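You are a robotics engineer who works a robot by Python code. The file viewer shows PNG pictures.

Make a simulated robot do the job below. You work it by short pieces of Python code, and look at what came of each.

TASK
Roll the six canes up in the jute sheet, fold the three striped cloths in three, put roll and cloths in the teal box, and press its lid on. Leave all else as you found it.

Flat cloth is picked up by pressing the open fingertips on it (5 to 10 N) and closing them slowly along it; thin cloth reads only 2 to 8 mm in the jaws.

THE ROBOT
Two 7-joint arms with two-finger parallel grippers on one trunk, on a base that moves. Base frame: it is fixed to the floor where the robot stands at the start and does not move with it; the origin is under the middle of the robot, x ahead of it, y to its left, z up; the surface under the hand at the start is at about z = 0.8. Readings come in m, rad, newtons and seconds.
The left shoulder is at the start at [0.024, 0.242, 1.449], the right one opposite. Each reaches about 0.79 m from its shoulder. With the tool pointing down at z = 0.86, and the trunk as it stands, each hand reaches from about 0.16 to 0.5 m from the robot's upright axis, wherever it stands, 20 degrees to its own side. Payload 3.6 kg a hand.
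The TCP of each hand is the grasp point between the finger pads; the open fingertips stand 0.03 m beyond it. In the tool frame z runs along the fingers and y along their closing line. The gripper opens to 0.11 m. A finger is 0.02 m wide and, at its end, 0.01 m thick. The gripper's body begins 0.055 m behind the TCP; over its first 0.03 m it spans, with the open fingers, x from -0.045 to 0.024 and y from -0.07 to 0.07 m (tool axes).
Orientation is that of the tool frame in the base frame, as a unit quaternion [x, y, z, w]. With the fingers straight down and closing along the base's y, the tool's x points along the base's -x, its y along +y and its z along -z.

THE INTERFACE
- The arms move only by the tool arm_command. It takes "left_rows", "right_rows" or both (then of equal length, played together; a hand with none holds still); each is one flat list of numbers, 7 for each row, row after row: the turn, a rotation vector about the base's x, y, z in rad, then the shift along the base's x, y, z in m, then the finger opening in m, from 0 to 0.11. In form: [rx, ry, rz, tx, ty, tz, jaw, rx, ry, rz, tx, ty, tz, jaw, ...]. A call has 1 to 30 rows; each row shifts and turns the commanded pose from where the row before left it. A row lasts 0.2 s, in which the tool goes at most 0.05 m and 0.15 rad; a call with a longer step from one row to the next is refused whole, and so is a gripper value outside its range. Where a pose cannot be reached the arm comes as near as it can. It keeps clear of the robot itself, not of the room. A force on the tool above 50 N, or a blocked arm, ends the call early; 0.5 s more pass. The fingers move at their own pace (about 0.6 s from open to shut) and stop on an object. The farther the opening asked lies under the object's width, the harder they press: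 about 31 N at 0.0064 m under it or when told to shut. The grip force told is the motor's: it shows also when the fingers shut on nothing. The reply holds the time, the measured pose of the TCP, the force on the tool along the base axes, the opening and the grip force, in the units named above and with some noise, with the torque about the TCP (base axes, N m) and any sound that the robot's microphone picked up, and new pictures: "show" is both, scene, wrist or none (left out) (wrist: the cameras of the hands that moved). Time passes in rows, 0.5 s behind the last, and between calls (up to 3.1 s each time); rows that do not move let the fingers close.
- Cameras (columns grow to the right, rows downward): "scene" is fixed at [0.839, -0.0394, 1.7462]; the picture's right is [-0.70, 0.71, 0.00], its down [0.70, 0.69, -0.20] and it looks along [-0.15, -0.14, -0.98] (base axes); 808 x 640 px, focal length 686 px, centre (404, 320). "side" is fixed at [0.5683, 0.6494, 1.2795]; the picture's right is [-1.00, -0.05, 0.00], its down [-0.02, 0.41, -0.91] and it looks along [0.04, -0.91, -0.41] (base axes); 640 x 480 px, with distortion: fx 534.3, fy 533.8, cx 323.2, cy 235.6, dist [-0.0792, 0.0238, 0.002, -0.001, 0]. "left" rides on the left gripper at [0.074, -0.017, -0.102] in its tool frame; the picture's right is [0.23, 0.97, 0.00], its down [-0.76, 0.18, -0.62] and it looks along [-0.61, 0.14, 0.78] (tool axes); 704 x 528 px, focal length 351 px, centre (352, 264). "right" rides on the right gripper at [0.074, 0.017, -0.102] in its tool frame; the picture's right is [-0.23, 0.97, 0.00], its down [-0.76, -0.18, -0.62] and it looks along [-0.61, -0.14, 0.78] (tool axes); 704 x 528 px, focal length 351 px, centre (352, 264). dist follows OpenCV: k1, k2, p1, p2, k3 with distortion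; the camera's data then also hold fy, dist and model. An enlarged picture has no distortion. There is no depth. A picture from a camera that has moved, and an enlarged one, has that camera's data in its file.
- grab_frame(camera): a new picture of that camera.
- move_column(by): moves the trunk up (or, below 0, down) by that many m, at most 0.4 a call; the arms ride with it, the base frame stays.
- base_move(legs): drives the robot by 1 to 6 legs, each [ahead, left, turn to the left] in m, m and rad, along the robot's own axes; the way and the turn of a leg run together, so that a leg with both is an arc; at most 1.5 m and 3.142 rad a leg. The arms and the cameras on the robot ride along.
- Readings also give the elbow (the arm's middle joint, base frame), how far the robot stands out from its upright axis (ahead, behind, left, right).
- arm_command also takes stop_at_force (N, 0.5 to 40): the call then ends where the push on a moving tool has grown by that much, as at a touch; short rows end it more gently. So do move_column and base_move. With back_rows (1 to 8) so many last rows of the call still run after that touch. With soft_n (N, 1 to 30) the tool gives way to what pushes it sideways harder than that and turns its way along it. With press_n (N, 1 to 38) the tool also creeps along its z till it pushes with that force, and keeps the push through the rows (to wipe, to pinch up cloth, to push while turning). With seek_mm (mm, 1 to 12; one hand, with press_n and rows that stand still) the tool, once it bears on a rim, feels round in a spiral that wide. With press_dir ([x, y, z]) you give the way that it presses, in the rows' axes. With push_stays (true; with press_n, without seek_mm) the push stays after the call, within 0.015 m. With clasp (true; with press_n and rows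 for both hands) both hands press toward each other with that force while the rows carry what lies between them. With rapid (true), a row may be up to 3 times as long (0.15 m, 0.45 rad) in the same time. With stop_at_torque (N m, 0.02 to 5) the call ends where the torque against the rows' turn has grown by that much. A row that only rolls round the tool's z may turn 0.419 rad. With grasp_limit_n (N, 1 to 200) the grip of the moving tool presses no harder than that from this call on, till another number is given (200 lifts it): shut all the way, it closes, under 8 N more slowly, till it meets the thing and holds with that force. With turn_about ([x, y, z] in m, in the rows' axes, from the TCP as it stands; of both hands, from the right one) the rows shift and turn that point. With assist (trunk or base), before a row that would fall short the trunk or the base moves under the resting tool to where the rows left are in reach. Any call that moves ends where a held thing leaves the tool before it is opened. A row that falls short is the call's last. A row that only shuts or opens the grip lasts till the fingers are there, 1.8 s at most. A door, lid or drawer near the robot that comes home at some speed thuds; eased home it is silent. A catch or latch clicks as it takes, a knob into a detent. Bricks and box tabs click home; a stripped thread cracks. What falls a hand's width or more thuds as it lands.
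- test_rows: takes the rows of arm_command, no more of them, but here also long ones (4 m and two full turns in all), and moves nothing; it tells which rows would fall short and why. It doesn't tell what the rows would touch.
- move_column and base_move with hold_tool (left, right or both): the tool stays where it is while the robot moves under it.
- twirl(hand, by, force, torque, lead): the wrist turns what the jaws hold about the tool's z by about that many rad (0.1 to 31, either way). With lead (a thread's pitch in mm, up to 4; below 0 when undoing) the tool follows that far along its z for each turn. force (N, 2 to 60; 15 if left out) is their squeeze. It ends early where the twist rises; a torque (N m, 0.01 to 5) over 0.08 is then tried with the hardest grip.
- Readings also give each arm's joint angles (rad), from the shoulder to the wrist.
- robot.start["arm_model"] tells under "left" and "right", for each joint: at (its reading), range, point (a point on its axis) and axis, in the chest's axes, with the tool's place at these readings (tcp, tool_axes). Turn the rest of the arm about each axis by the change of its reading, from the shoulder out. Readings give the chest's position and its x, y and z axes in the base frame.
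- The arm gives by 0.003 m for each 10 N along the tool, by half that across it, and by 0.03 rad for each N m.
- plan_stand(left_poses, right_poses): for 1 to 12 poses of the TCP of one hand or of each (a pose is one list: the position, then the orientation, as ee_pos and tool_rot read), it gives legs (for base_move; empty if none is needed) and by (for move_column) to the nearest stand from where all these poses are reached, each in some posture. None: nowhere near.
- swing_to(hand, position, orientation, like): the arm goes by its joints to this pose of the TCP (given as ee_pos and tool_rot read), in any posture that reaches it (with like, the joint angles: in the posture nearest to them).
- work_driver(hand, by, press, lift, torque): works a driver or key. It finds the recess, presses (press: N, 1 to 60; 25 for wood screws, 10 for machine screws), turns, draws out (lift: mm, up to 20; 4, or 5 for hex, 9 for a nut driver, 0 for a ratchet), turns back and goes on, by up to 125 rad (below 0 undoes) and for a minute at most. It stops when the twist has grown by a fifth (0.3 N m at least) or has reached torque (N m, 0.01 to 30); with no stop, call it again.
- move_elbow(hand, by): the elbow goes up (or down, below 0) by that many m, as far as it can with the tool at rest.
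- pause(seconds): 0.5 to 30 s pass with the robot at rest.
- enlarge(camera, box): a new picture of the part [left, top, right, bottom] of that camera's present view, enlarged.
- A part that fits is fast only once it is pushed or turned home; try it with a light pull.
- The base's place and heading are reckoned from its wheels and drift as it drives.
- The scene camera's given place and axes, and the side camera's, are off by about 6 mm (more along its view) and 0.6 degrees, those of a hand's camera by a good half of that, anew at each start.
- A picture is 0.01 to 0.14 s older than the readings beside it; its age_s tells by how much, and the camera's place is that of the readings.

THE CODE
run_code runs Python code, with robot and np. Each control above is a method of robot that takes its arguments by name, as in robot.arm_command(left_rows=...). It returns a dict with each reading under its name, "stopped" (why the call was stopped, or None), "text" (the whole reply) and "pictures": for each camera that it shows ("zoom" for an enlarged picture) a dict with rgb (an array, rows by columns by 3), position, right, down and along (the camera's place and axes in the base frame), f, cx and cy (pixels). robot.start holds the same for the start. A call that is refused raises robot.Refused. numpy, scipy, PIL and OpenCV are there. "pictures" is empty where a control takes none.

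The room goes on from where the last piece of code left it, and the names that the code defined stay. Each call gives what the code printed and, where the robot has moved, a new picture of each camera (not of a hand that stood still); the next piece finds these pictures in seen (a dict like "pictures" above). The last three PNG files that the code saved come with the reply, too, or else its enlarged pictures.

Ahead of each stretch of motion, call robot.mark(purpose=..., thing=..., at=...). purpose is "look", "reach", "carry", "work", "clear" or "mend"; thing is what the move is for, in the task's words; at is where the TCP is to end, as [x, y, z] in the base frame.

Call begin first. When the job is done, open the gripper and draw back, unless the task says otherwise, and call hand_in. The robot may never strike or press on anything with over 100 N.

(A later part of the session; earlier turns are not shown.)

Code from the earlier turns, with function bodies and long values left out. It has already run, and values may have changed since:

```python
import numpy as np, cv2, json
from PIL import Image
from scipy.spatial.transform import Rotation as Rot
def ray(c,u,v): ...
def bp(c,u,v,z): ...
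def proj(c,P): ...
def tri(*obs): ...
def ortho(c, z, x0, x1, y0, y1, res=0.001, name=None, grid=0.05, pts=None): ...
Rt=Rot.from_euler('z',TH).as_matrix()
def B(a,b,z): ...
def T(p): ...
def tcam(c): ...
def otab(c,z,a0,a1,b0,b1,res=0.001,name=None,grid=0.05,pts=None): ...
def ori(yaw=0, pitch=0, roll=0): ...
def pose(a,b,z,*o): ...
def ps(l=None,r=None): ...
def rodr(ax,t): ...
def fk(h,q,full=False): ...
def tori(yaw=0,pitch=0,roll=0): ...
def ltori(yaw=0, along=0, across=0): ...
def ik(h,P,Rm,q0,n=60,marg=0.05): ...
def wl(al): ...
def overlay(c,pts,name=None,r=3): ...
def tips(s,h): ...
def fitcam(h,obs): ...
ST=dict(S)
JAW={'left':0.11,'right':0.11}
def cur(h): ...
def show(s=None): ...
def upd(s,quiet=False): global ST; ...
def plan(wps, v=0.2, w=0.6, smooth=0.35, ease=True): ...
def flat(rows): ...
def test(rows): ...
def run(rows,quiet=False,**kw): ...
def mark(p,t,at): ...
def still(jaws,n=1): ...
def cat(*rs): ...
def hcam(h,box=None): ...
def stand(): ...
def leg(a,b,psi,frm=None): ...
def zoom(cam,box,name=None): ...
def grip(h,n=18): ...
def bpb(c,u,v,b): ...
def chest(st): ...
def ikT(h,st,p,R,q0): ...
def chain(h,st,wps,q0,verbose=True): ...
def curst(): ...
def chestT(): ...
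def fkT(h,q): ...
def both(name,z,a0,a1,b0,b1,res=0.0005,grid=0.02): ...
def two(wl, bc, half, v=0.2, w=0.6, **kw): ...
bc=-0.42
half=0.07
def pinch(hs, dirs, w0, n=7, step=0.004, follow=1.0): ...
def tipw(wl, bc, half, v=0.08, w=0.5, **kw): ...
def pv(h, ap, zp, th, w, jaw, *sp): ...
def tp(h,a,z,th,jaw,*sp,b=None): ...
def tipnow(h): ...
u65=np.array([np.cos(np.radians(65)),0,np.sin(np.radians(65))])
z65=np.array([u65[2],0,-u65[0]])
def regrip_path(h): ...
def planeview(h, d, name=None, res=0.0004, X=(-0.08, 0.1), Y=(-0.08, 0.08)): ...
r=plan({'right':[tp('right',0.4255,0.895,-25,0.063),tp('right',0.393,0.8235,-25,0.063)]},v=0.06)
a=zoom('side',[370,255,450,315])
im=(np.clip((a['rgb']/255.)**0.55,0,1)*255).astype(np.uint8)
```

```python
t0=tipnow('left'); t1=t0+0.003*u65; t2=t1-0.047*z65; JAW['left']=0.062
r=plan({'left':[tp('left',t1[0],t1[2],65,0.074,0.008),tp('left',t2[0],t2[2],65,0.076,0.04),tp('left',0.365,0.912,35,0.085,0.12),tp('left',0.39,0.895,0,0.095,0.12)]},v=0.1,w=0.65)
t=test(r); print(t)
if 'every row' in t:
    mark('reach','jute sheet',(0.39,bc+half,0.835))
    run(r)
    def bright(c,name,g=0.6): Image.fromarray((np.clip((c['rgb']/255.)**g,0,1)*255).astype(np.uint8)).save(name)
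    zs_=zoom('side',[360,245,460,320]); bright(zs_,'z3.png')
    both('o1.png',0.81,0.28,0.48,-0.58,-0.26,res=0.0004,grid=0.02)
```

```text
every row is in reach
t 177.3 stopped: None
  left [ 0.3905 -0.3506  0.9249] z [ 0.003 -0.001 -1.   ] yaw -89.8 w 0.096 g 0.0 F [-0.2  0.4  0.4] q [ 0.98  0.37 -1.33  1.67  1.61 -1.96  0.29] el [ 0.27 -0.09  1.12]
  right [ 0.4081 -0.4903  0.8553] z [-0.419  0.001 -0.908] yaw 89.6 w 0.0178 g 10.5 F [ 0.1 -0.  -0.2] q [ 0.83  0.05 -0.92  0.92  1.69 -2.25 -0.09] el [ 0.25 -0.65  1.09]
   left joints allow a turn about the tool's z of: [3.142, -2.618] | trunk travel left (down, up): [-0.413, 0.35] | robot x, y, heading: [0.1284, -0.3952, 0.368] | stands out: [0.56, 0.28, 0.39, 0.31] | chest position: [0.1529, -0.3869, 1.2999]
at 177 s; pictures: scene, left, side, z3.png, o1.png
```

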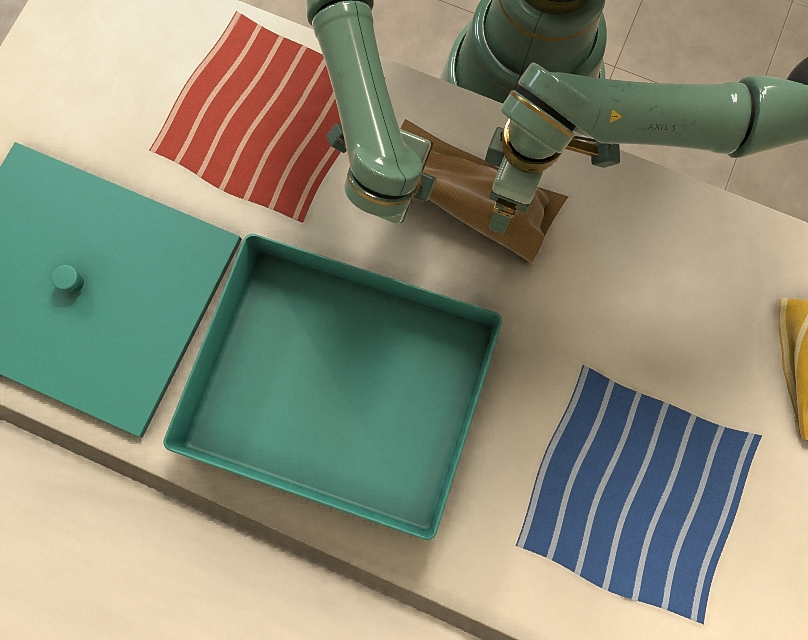

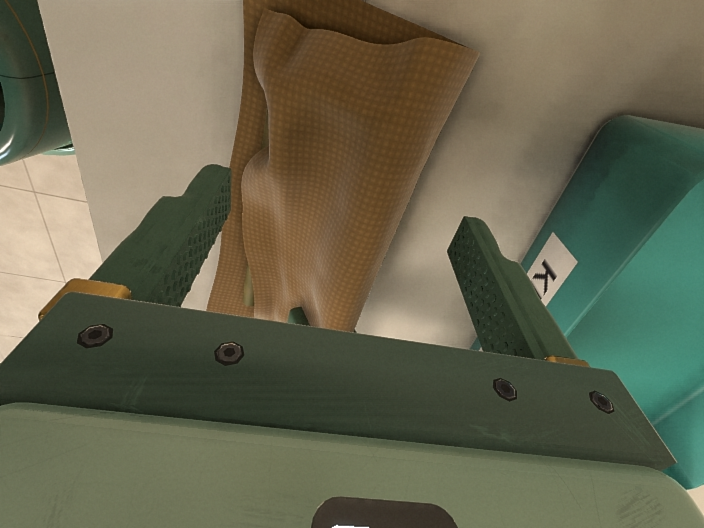

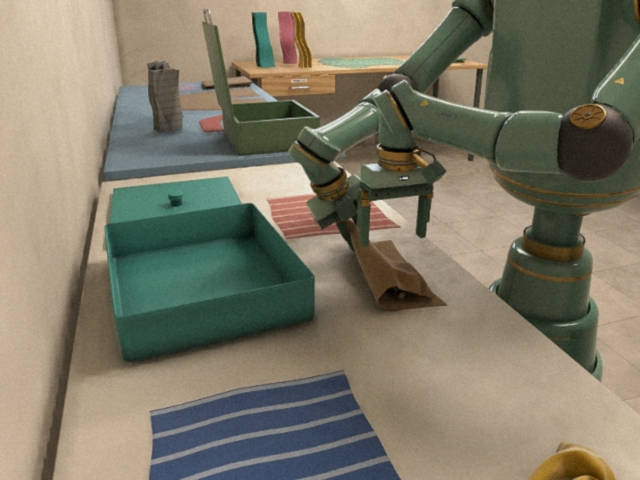

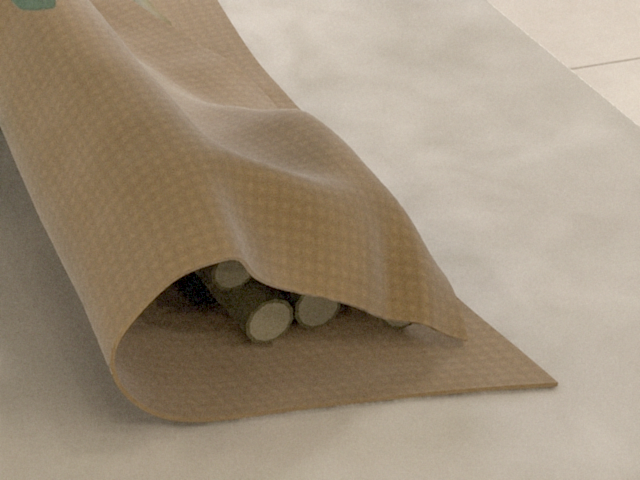

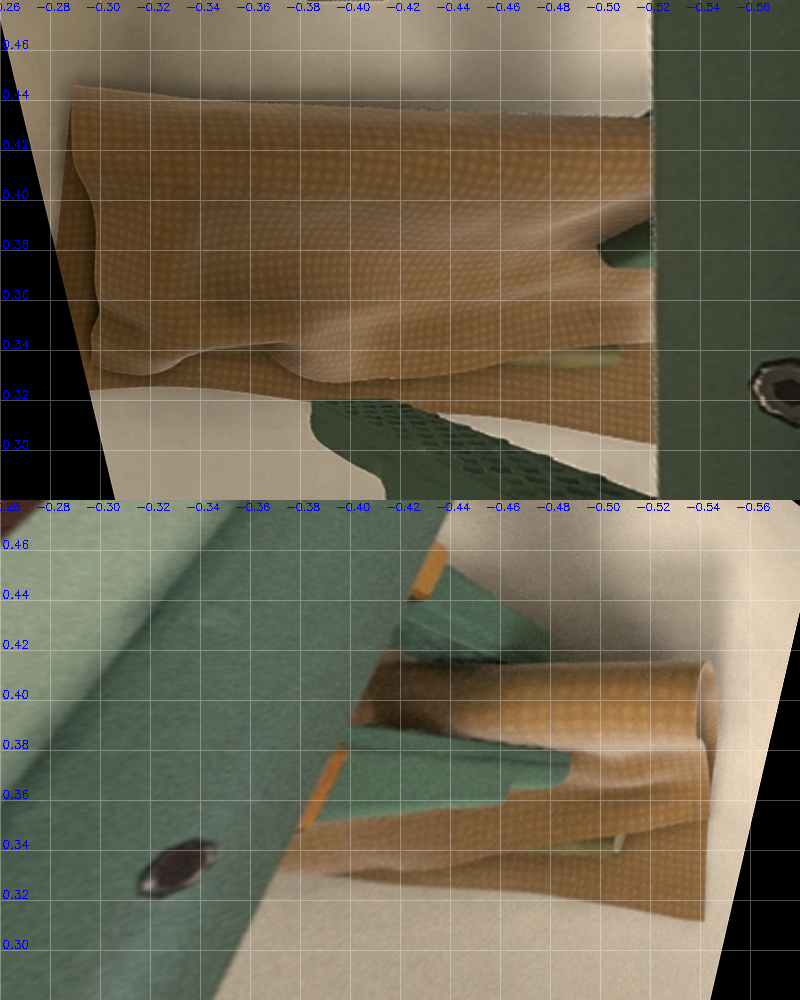

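```python
mark('mend','canes',(0.387,-0.36,0.833))
r=plan({'left':[tp('left',0.387,0.87,0,0.11,b=-0.36),tp('left',0.387,0.8035,0,0.11,0.05,b=-0.36)]},v=0.08)
t=test(r); print(t)
if 'every row' in t:
    run(r,quiet=True); print(ST['left_wrist_force'])
    zoom('left',[100,0,600,375],'z1.png')
    run({'left':np.array([[0,0,0,0,0,0,w] for w in list(np.arange(0.106,0.040,-0.004))+[0.04]*2])},grasp_limit_n=10)
    zs_=zoom('side',[350,235,470,325]); bright(zs_,'z3.png')
```

```text
every row is in reach
[-0.5, 0.0, 0.5]
t 192.4 stopped: None
  left [ 0.3869 -0.3599  0.8331] z [-0.005  0.004 -1.   ] yaw -90.0 w 0.0473 g 7.9 F [-0.2  0.3  0.4] q [ 0.84  0.28 -1.36  1.42  1.36 -1.72  0.07] el [ 0.24 -0.12  1.08]
  right [ 0.4081 -0.4904  0.8555] z [-0.417  0.001 -0.909] yaw 89.9 w 0.0177 g 9.9 F [-0.6 -0.4  0.2] q [ 0.83  0.05 -0.92  0.93  1.7  -2.25 -0.09] el [ 0.25 -0.65  1.09]
   left joints allow a turn about the tool's z of: [3.142, -3.316] | trunk travel left (down, up): [-0.413, 0.35] | robot x, y, heading: [0.1284, -0.3952, 0.368] | stands out: [0.56, 0.28, 0.37, 0.31] | chest position: [0.1529, -0.3869, 1.2999]
at 192 s; pictures: scene, left, side, z1.png, z3.png
```

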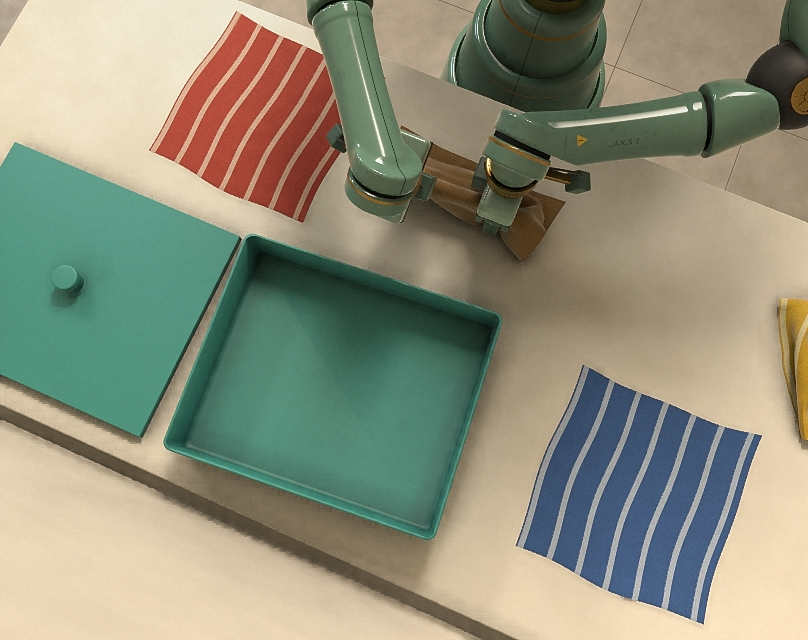

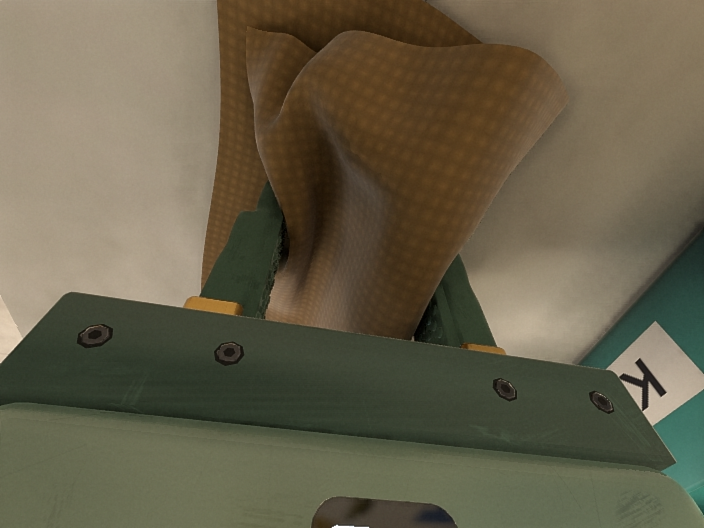

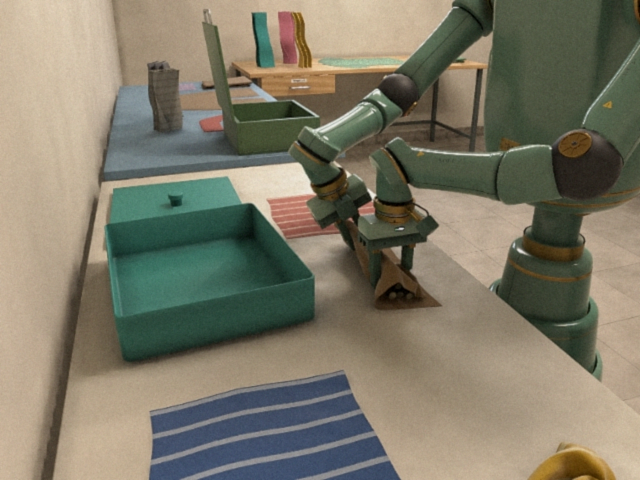

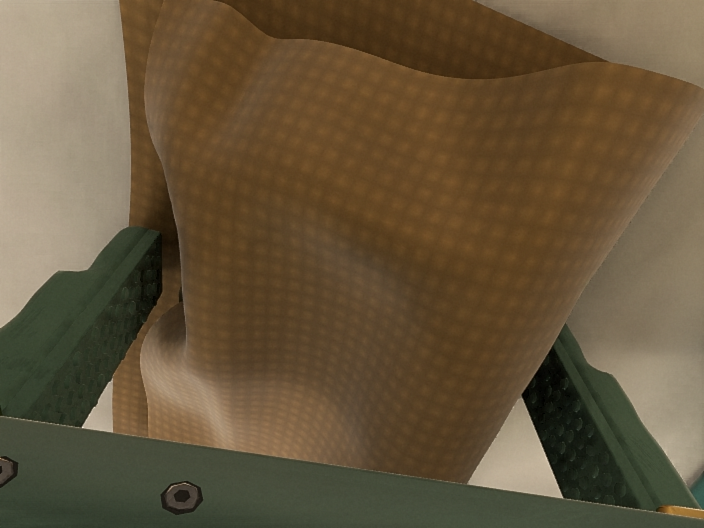

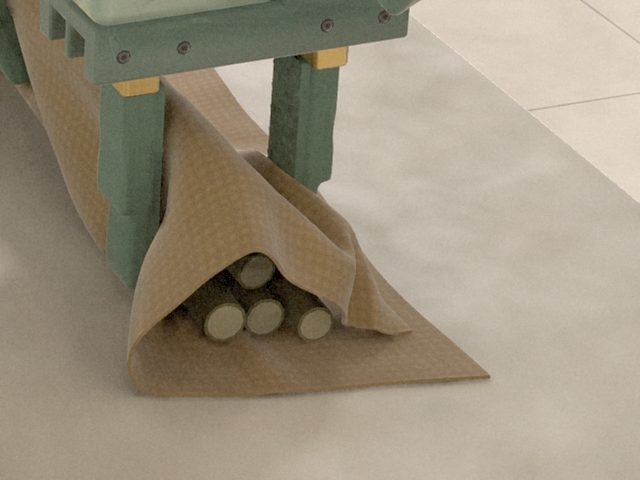

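```python
c=hcam('right'); otab(c,0.807,0.28,0.48,-0.58,-0.36,0.0003,'o1.png',grid=0.02)
```

```text
at 192 s; pictures: o1.png
```

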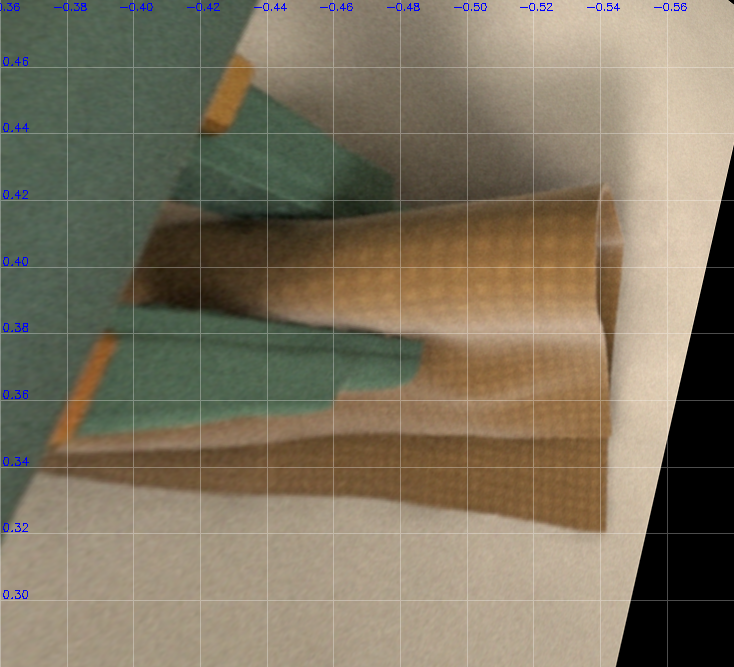

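```python
mark('mend','canes',(0.387,bc-half,0.838))
JAW['right']=0.02
r=plan({'right':[tp('right',0.391,0.8235,-18,0.032,0.02),tp('right',0.386,0.822,-8,0.06,0.02),tp('right',0.383,0.814,0,0.074,0.02),tp('right',0.383,0.8035,0,0.074,0.025)]},v=0.03,w=0.3)
t=test(r); print(t)
if 'every row' in t:
    run(r,quiet=True); print(ST['right_wrist_force'])
    ws=list(np.arange(0.070,0.040,-0.004))+[0.04]*2
    run({'right':np.array([[0,0,0,*(Rt@[0.0005,0,0]),w] for w in ws])},grasp_limit_n=10)
    zs_=zoom('side',[350,235,470,325]); bright(zs_,'z3.png')
```

```text
every row is in reach
[-0.2, 0.1, 0.4]
t 198.5 stopped: None
  left [ 0.3864 -0.3596  0.8337] z [-0.001  0.002 -1.   ] yaw -90.1 w 0.0452 g 8.3 F [0.4 0.  0.6] q [ 0.84  0.28 -1.36  1.43  1.35 -1.72  0.07] el [ 0.24 -0.12  1.08]
  right [ 0.3902 -0.4902  0.8394] z [-0.004 -0.005 -1.   ] yaw 90.1 w 0.0451 g 8.7 F [1.1 0.2 1.2] q [ 0.63  0.24 -1.01  1.46  1.24 -1.96 -0.02] el [ 0.2  -0.71  1.05]
   right joints allow a turn about the tool's z of: [3.142, -2.967] | trunk travel left (down, up): [-0.413, 0.35] | robot x, y, heading: [0.1284, -0.3952, 0.368] | stands out: [0.47, 0.28, 0.37, 0.37] | chest position: [0.1528, -0.387, 1.2999]
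at 199 s; pictures: scene, right, side, z3.png
```

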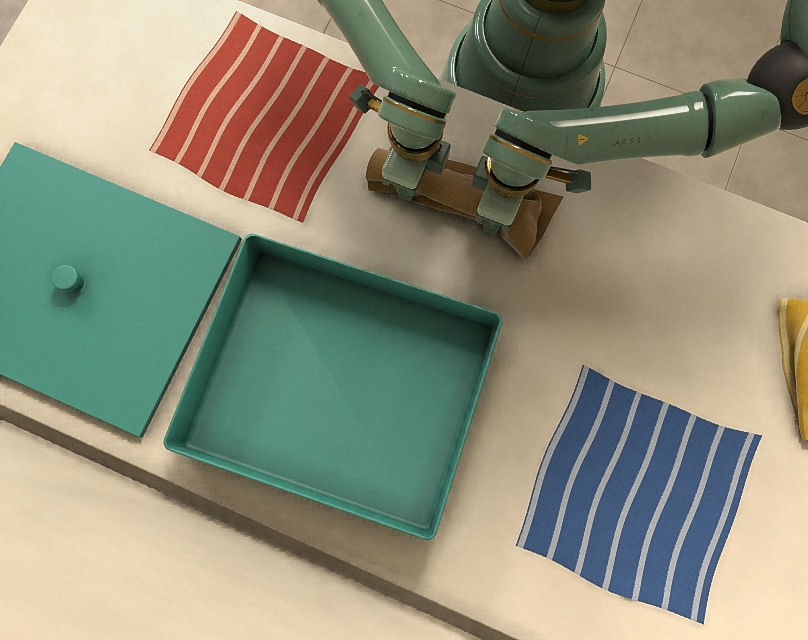

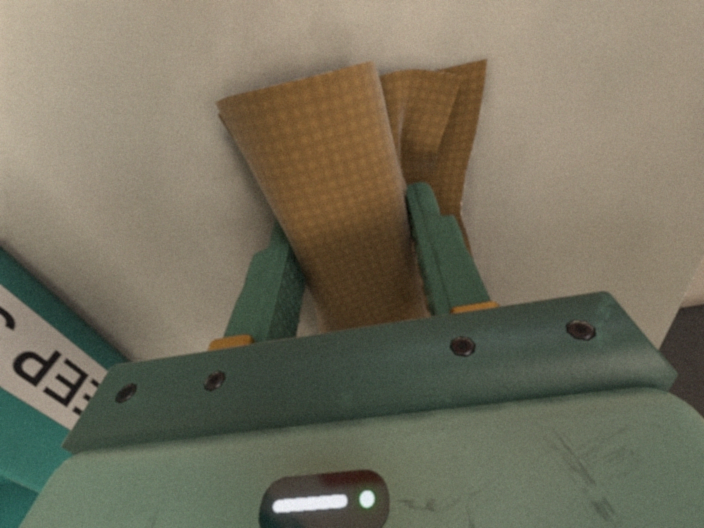

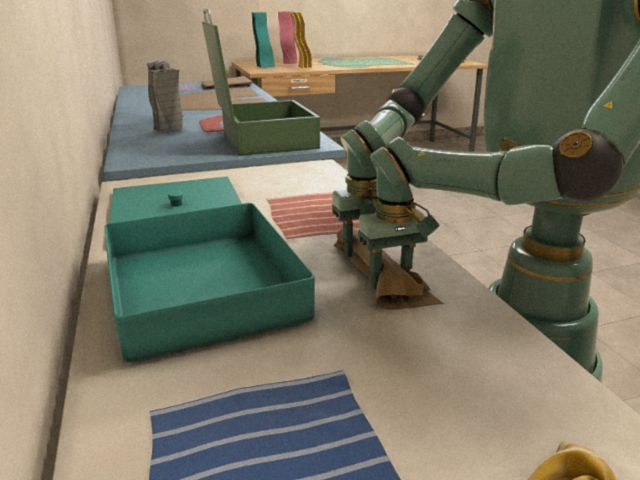

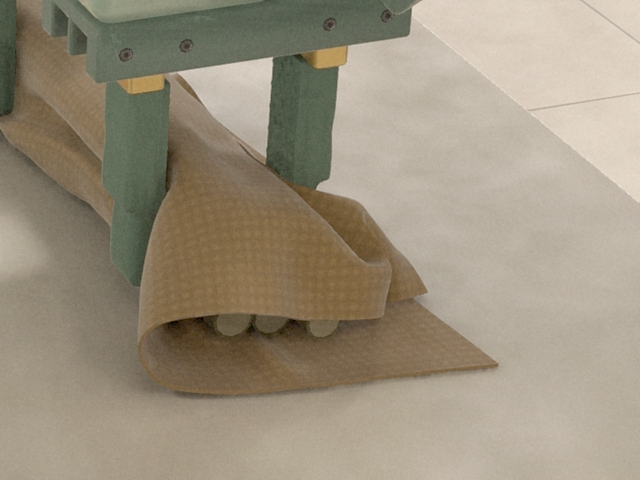

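```python
mark('mend','jute sheet',(0.312,-0.36,0.83))
rows={h:np.array([[0,0,0,0,0,-0.001,0.04]]*3+[[0,0,0,0,0,0,0.04]]*2+[[0,0,0,*(Rt@[-d,0,0]),0.04] for d in [0.003,0.006]+[0.0075]*8+[0.004,0.002]]) for h in ('left','right')}
run(rows,press_n=3.5)
c=hcam('left'); otab(c,0.80,0.2,0.42,-0.44,-0.24,0.0004,'o1.png',grid=0.02)
zs_=zoom('side',[380,235,500,325]); bright(zs_,'z3.png')
```

```text
t 202.9 stopped: None
  left [ 0.3116 -0.3597  0.8319] z [-0.001  0.002 -1.   ] yaw -90.2 w 0.046 g 11.1 F [1.6 1.6 4. ] q [ 0.76  0.36 -1.43  1.7   1.3  -1.79  0.3 ] el [ 0.22 -0.09  1.07]
  right [ 0.3154 -0.4902  0.838 ] z [-0.001 -0.003 -1.   ] yaw 89.9 w 0.0453 g 9.3 F [ 1.3 -1.6  3.8] q [ 0.5   0.33 -1.07  1.74  1.22 -2.03  0.18] el [ 0.16 -0.74  1.03]
   left joints allow a turn about the tool's z of: [3.316, -3.142] | right joints allow a turn about the tool's z of: [2.793, -3.316] | trunk travel left (down, up): [-0.413, 0.35] | robot x, y, heading: [0.1284, -0.3952, 0.368] | stands out: [0.39, 0.28, 0.39, 0.39] | chest position: [0.1526, -0.3871, 1.2999]
at 203 s; pictures: scene, right, left, side, o1.png, z3.png
```

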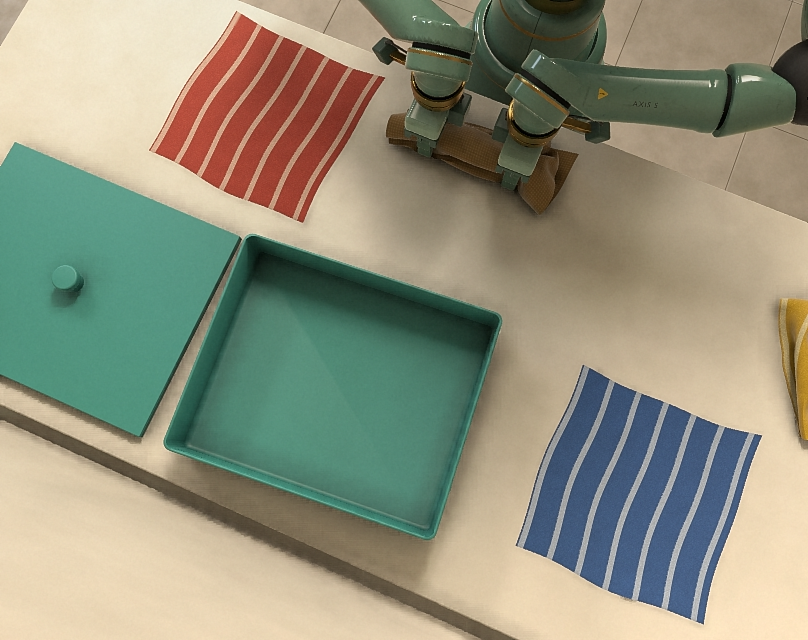

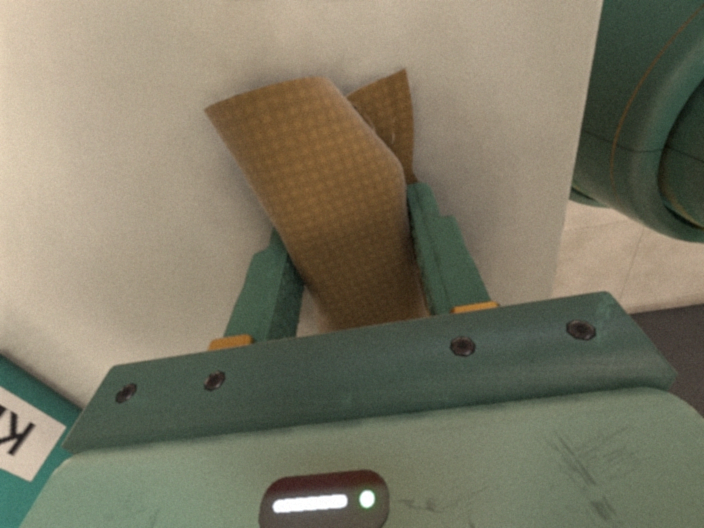

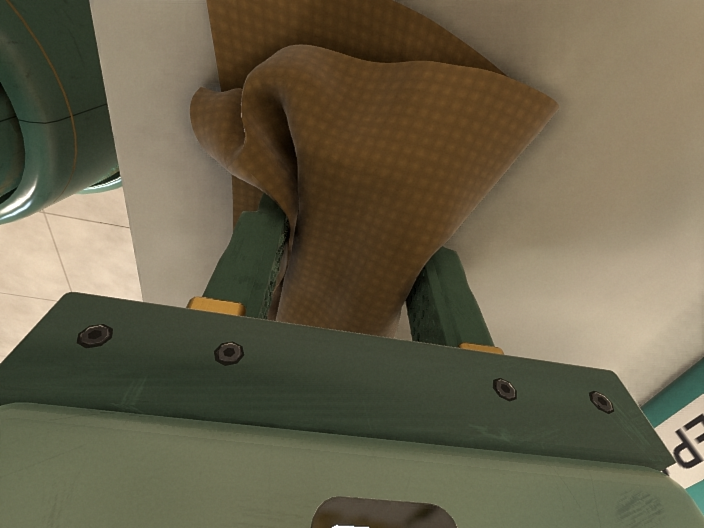

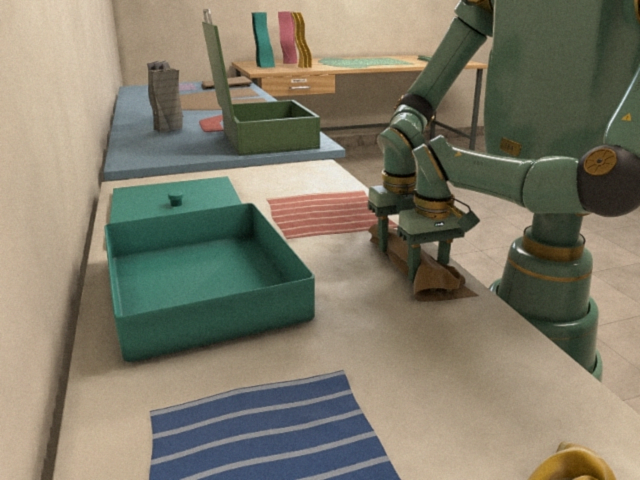

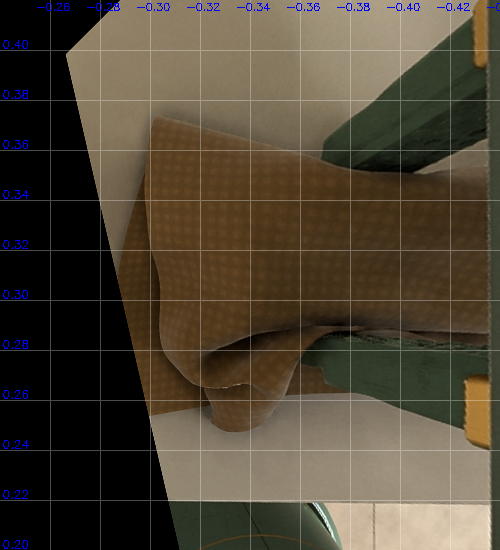

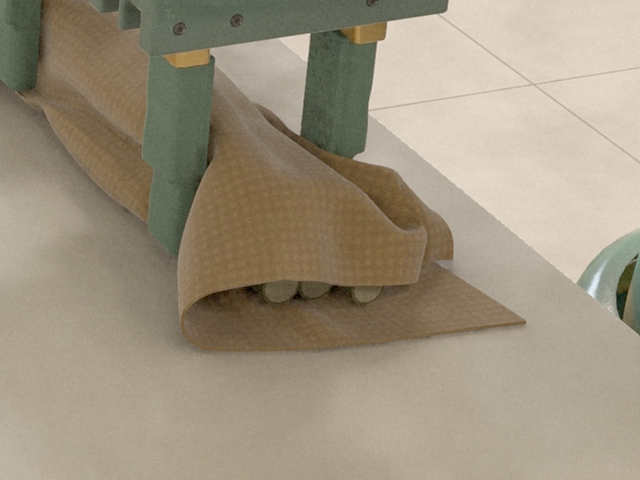

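```python
mark('mend','jute sheet',(0.315,-0.36,0.91))
ws=list(np.arange(0.049,0.082,0.003))
rows={h:np.array([[0,0,0,0,0,0.003,0.04]]+[[0,0,0,*(Rt@[0.0004,0,0]),w] for w in ws]+[[0,0,0,0,0,0,ws[-1]]]*2) for h in ('left','right')}
run(rows,quiet=True)
zs_=zoom('side',[380,235,500,325]); bright(zs_,'z3.png')
run(plan({'left':[tp('left',0.318,0.885,0,0.08,b=-0.355)],'right':[tp('right',0.318,0.885,0,0.08)]},v=0.05))
zoom('scene',[360,60,600,250],'z1.png')
both('o1.png',0.81,0.2,0.42,-0.58,-0.26,res=0.0004,grid=0.02)
```

```text
t 208.7 stopped: None
  left [ 0.3186 -0.3555  0.915 ] z [-0.003  0.001 -1.   ] yaw -90.2 w 0.0793 g 0.0 F [-0.1 -0.2  0.9] q [ 0.92  0.42 -1.41  1.9   1.57 -2.    0.49] el [ 0.25 -0.07  1.11]
  right [ 0.3199 -0.4901  0.9204] z [ 0.003 -0.001 -1.   ] yaw 89.9 w 0.0787 g 0.1 F [-0.1 -0.1  0.1] q [ 0.64  0.37 -1.07  1.94  1.56 -2.34  0.49] el [ 0.2  -0.75  1.05]
   left joints allow a turn about the tool's z of: [3.491, -2.443] | right joints allow a turn about the tool's z of: [2.443, -3.491] | trunk travel left (down, up): [-0.413, 0.35] | robot x, y, heading: [0.1284, -0.3952, 0.368] | stands out: [0.4, 0.28, 0.4, 0.4] | chest position: [0.1528, -0.3871, 1.2999]
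at 209 s; pictures: scene, right, left, side, z3.png, z1.png, o1.png
```

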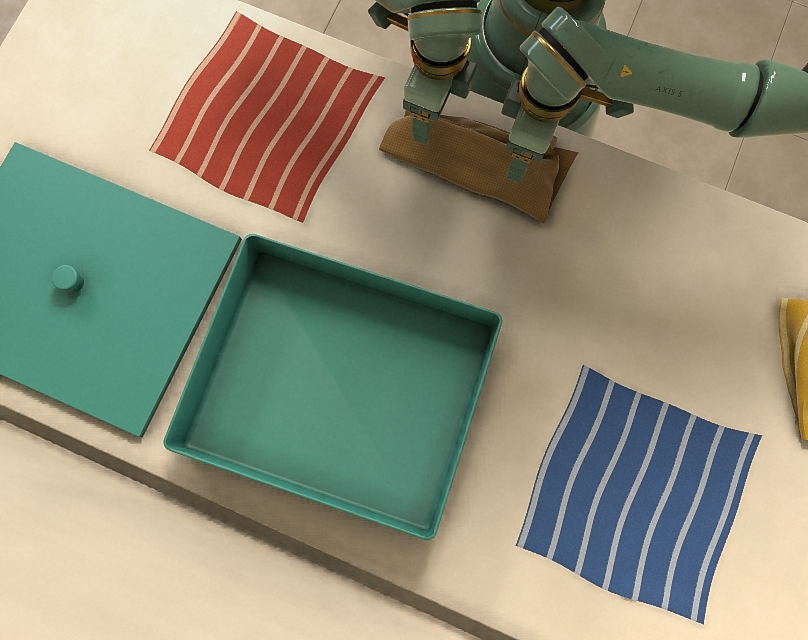

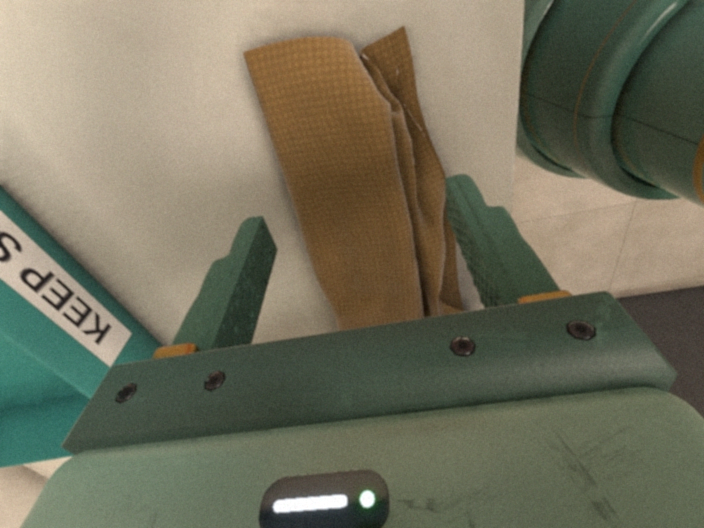

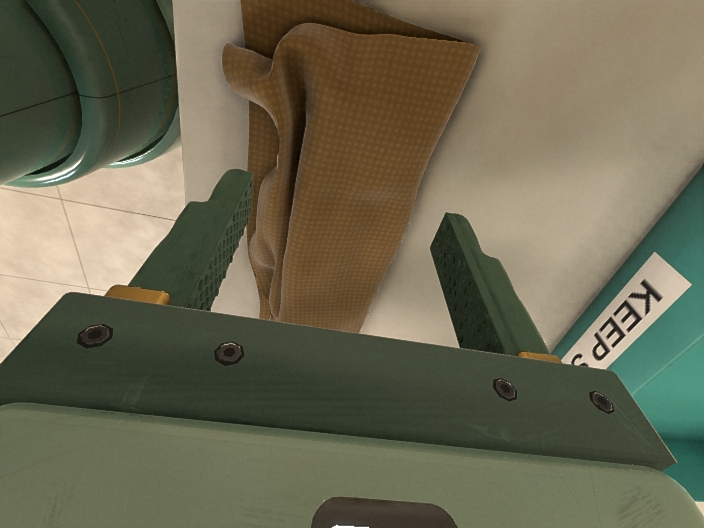

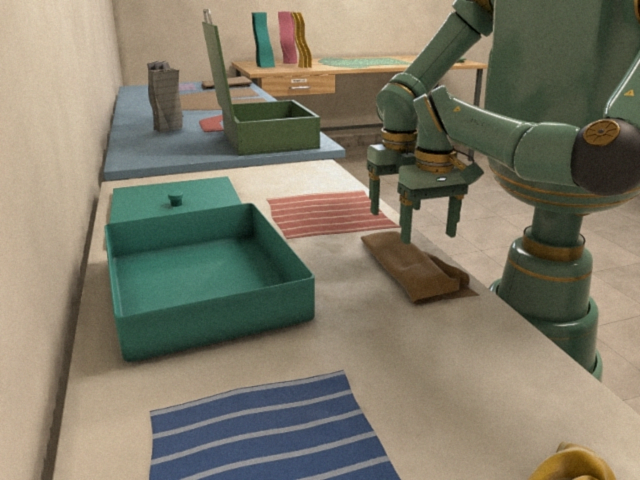

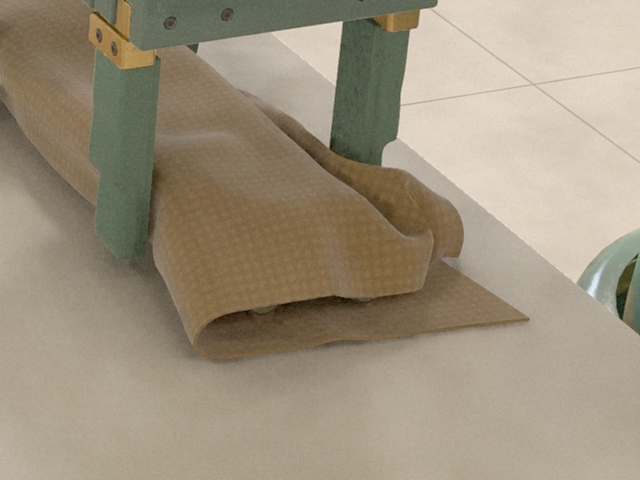

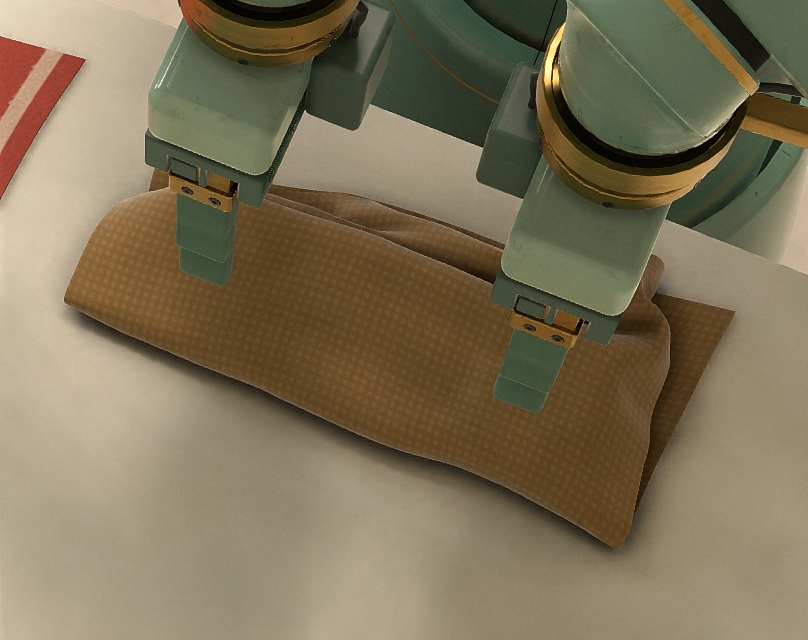

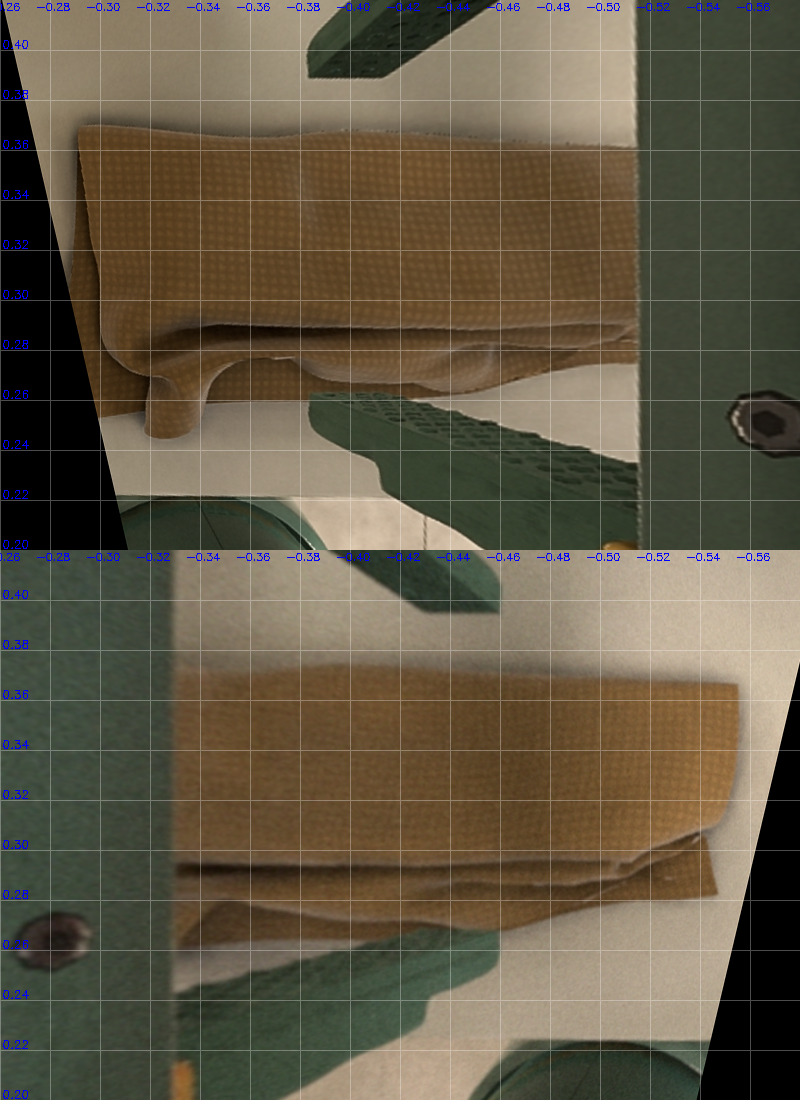

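```python
zl=hcam('left',[180,0,420,330]); zr=hcam('right',[280,0,520,330])
bright(zl,'z1.png',0.75); bright(zr,'z2.png',0.8)
zs_=zoom('side',[385,255,485,330]); bright(zs_,'z3.png')
```

```text
at 209 s; pictures: z1.png, z2.png, z3.png
```

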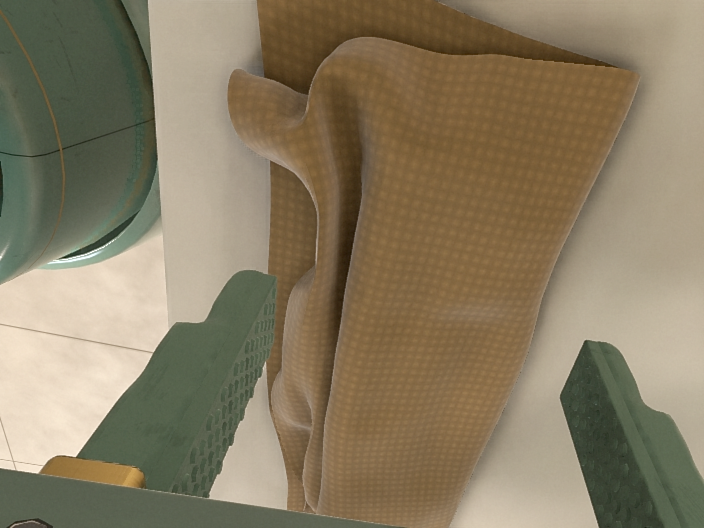

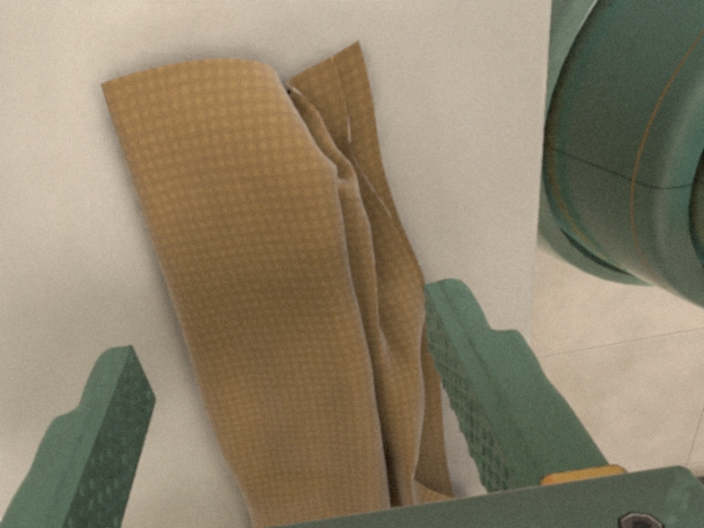

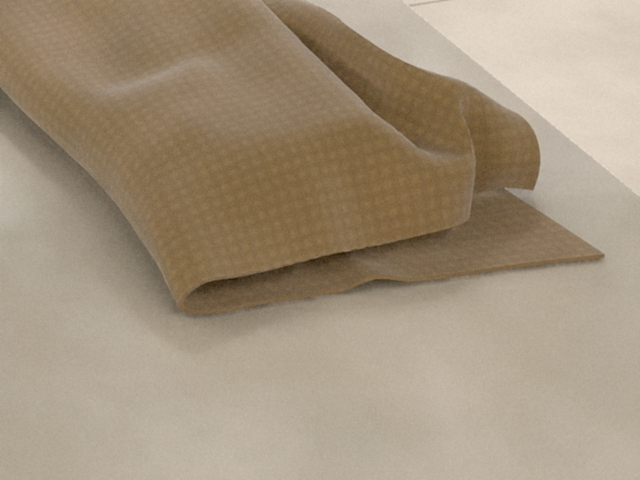

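```python
def triT(*o): p,e=tri(*o); return T(p).round(4),e
print('corner',triT((zl,238,69),(zs_,533,189)))
print('bend',triT((zl,306,112),(zs_,462,97)),triT((zl,312,90),(zs_,474,160)))
print('loop end',triT((zl,638,74),(zs_,180,300)))
for z in (0.81,0.82,0.83): print(z,T(bp(zl,238,69,z)).round(3),T(bp(zl,230,110,z)).round(3),T(bp(zl,255,150,z)).round(3),T(bp(zl,316,210,z)).round(3))
cl,cr=hcam('left'),hcam('right')
ims=[]
for z in (0.81,0.82,0.83):
    a=otab(cl,z,0.24,0.38,-0.52,-0.32,0.0005,grid=0.02); b=otab(cr,z,0.24,0.38,-0.52,-0.32,0.0005,grid=0.02); ims.append(np.vstack([a,b]))
Image.fromarray(np.hstack(ims)).save('o1.png')
```

```text
corner (array([ 0.2443, -0.3196,  0.7978]), [0.0006, 0.0006])
bend (array([ 0.2723, -0.3195,  0.8327]), [0.0011, 0.0011]) (array([ 0.2696, -0.3164,  0.8137]), [0.0023, 0.0023])
loop end (array([ 0.3715, -0.2916,  0.8015]), [0.0003, 0.0003])
0.81 [ 0.248 -0.318  0.81 ] [ 0.246 -0.33   0.81 ] [ 0.254 -0.34   0.81 ] [ 0.276 -0.355  0.81 ]
0.82 [ 0.251 -0.316  0.82 ] [ 0.248 -0.327  0.82 ] [ 0.256 -0.337  0.82 ] [ 0.277 -0.352  0.82 ]
0.83 [ 0.253 -0.314  0.83 ] [ 0.251 -0.325  0.83 ] [ 0.259 -0.334  0.83 ] [ 0.278 -0.348  0.83 ]
at 209 s; pictures: o1.png
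```

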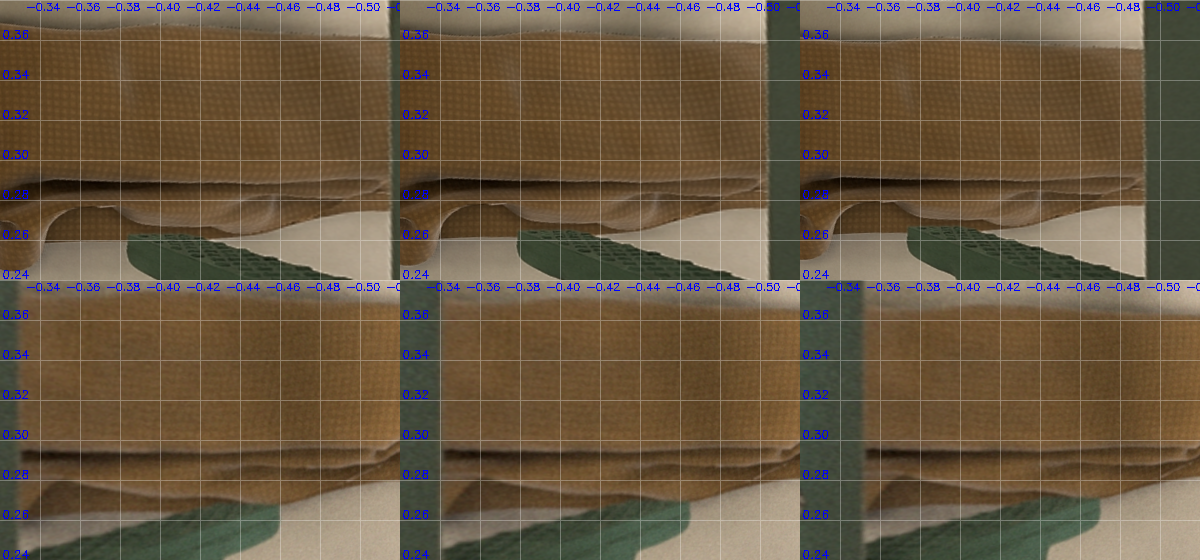

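```python
mark('mend','jute sheet',(0.262,-0.333,0.847))
r=plan({'left':[tp('left',0.262,0.85,0,0.044,b=-0.333)]},v=0.08); t=test(r); print(t)
run(r,quiet=True)
zoom('left',[180,40,520,295],'z1.png')
run(plan({'left':[tp('left',0.262,0.816,0,0.044,b=-0.333)]},v=0.025,ease=False),stop_at_force=2.0)
zoom('left',[180,40,520,295],'z2.png')
```

```text
every row is in reach
t 212.6 stopped: None
  left [ 0.2619 -0.3332  0.8455] z [-0.003  0.001 -1.   ] yaw -90.0 w 0.0432 g 0.0 F [-0.9  0.   1.3] q [ 0.73  0.49 -1.49  1.93  1.29 -1.84  0.44] el [ 0.2  -0.05  1.07]
  right [ 0.3198 -0.49    0.9202] z [ 0.003 -0.001 -1.   ] yaw 89.8 w 0.0787 g 0.1 F [-0.5  0.1  0.2] q [ 0.64  0.37 -1.07  1.94  1.56 -2.34  0.49] el [ 0.2  -0.75  1.05]
   left joints allow a turn about the tool's z of: [3.491, -3.142] | trunk travel left (down, up): [-0.413, 0.35] | robot x, y, heading: [0.1284, -0.3952, 0.368] | stands out: [0.4, 0.28, 0.42, 0.4] | chest position: [0.1527, -0.387, 1.2999]
at 213 s; pictures: scene, left, side, z1.png, z2.png
```

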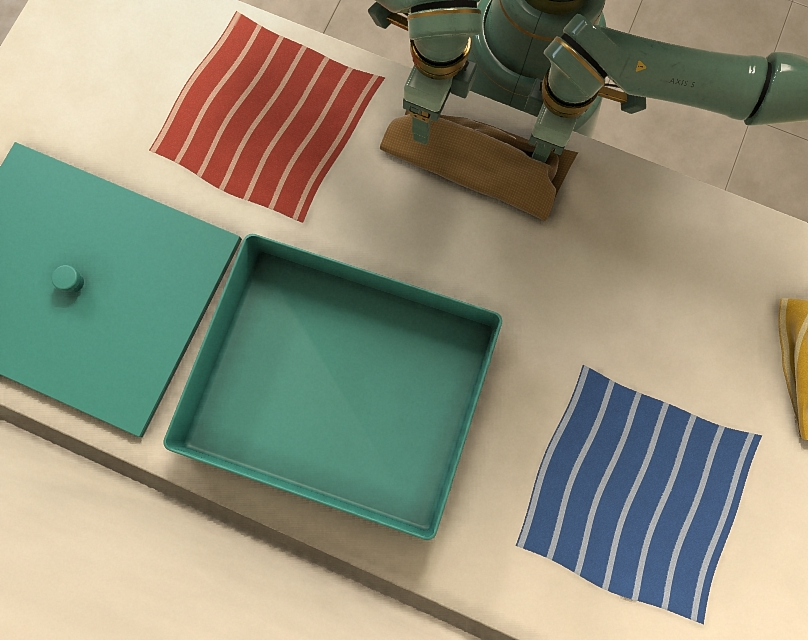

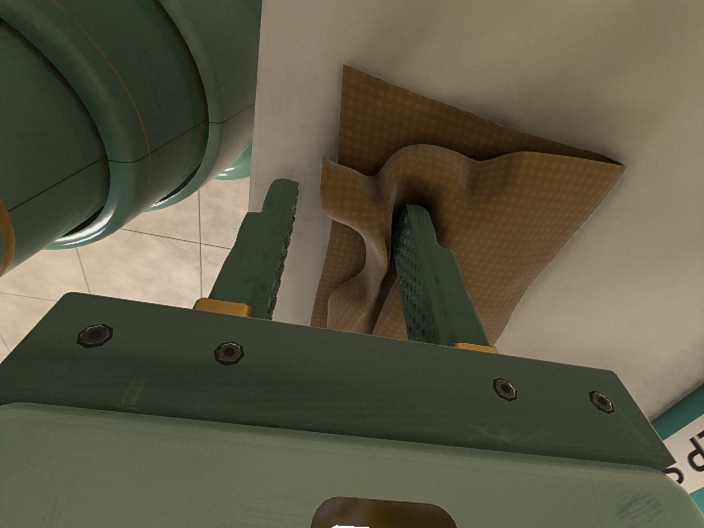

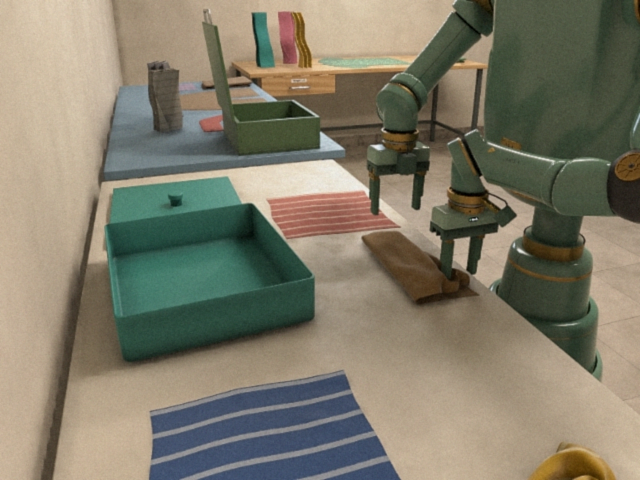

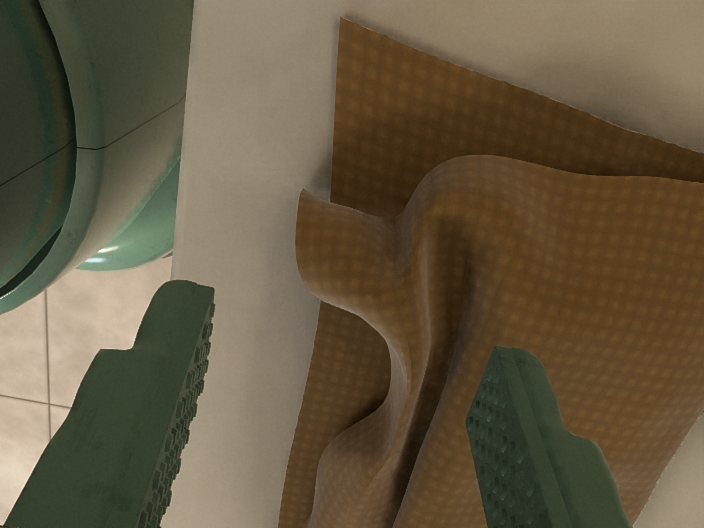

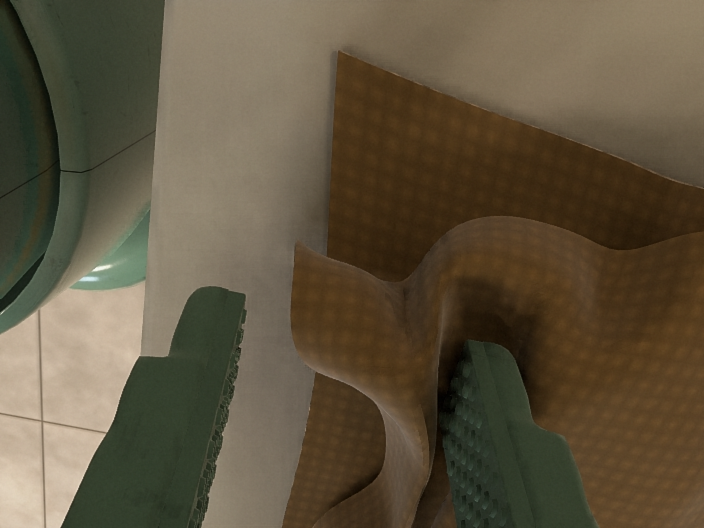

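```python
ws=[0.036,0.028,0.02,0.012,0.004,0,0,0]; ds=[0.0035]*5+[0,0,0]
run({'left':np.array([[0,0,0,*(Rt@[d,0,0]),w] for w,d in zip(ws,ds)])},grasp_limit_n=200,quiet=True); print(ST['left_width'],ST['left_finger_force'])
mark('mend','jute sheet',(0.33,-0.325,0.92))
run(plan({'left':[tp('left',0.283,0.85,0,0,b=-0.33),tp('left',0.32,0.89,0,0,b=-0.32)]},v=0.05))
zs_=zoom('side',[360,190,500,325]); bright(zs_,'z3.png')
```

```text
0.0027 29.2
t 217.3 stopped: None
  left [ 0.32   -0.3199  0.9204] z [-0.002  0.006 -1.   ] yaw -89.9 w 0.0027 g 28.8 F [-0.3  0.3  0.5] q [ 0.92  0.52 -1.39  1.97  1.58 -1.98  0.46] el [ 0.24 -0.04  1.12]
  right [ 0.3199 -0.49    0.9201] z [ 0.003 -0.001 -1.   ] yaw 89.8 w 0.0787 g 0.0 F [-0.2  0.1  0.1] q [ 0.64  0.37 -1.07  1.94  1.56 -2.34  0.49] el [ 0.2  -0.75  1.05]
   left joints allow a turn about the tool's z of: [3.316, -2.443] | trunk travel left (down, up): [-0.413, 0.35] | robot x, y, heading: [0.1284, -0.3952, 0.368] | stands out: [0.4, 0.28, 0.44, 0.4] | chest position: [0.1529, -0.3869, 1.2998]
at 217 s; pictures: scene, left, side, z3.png
```

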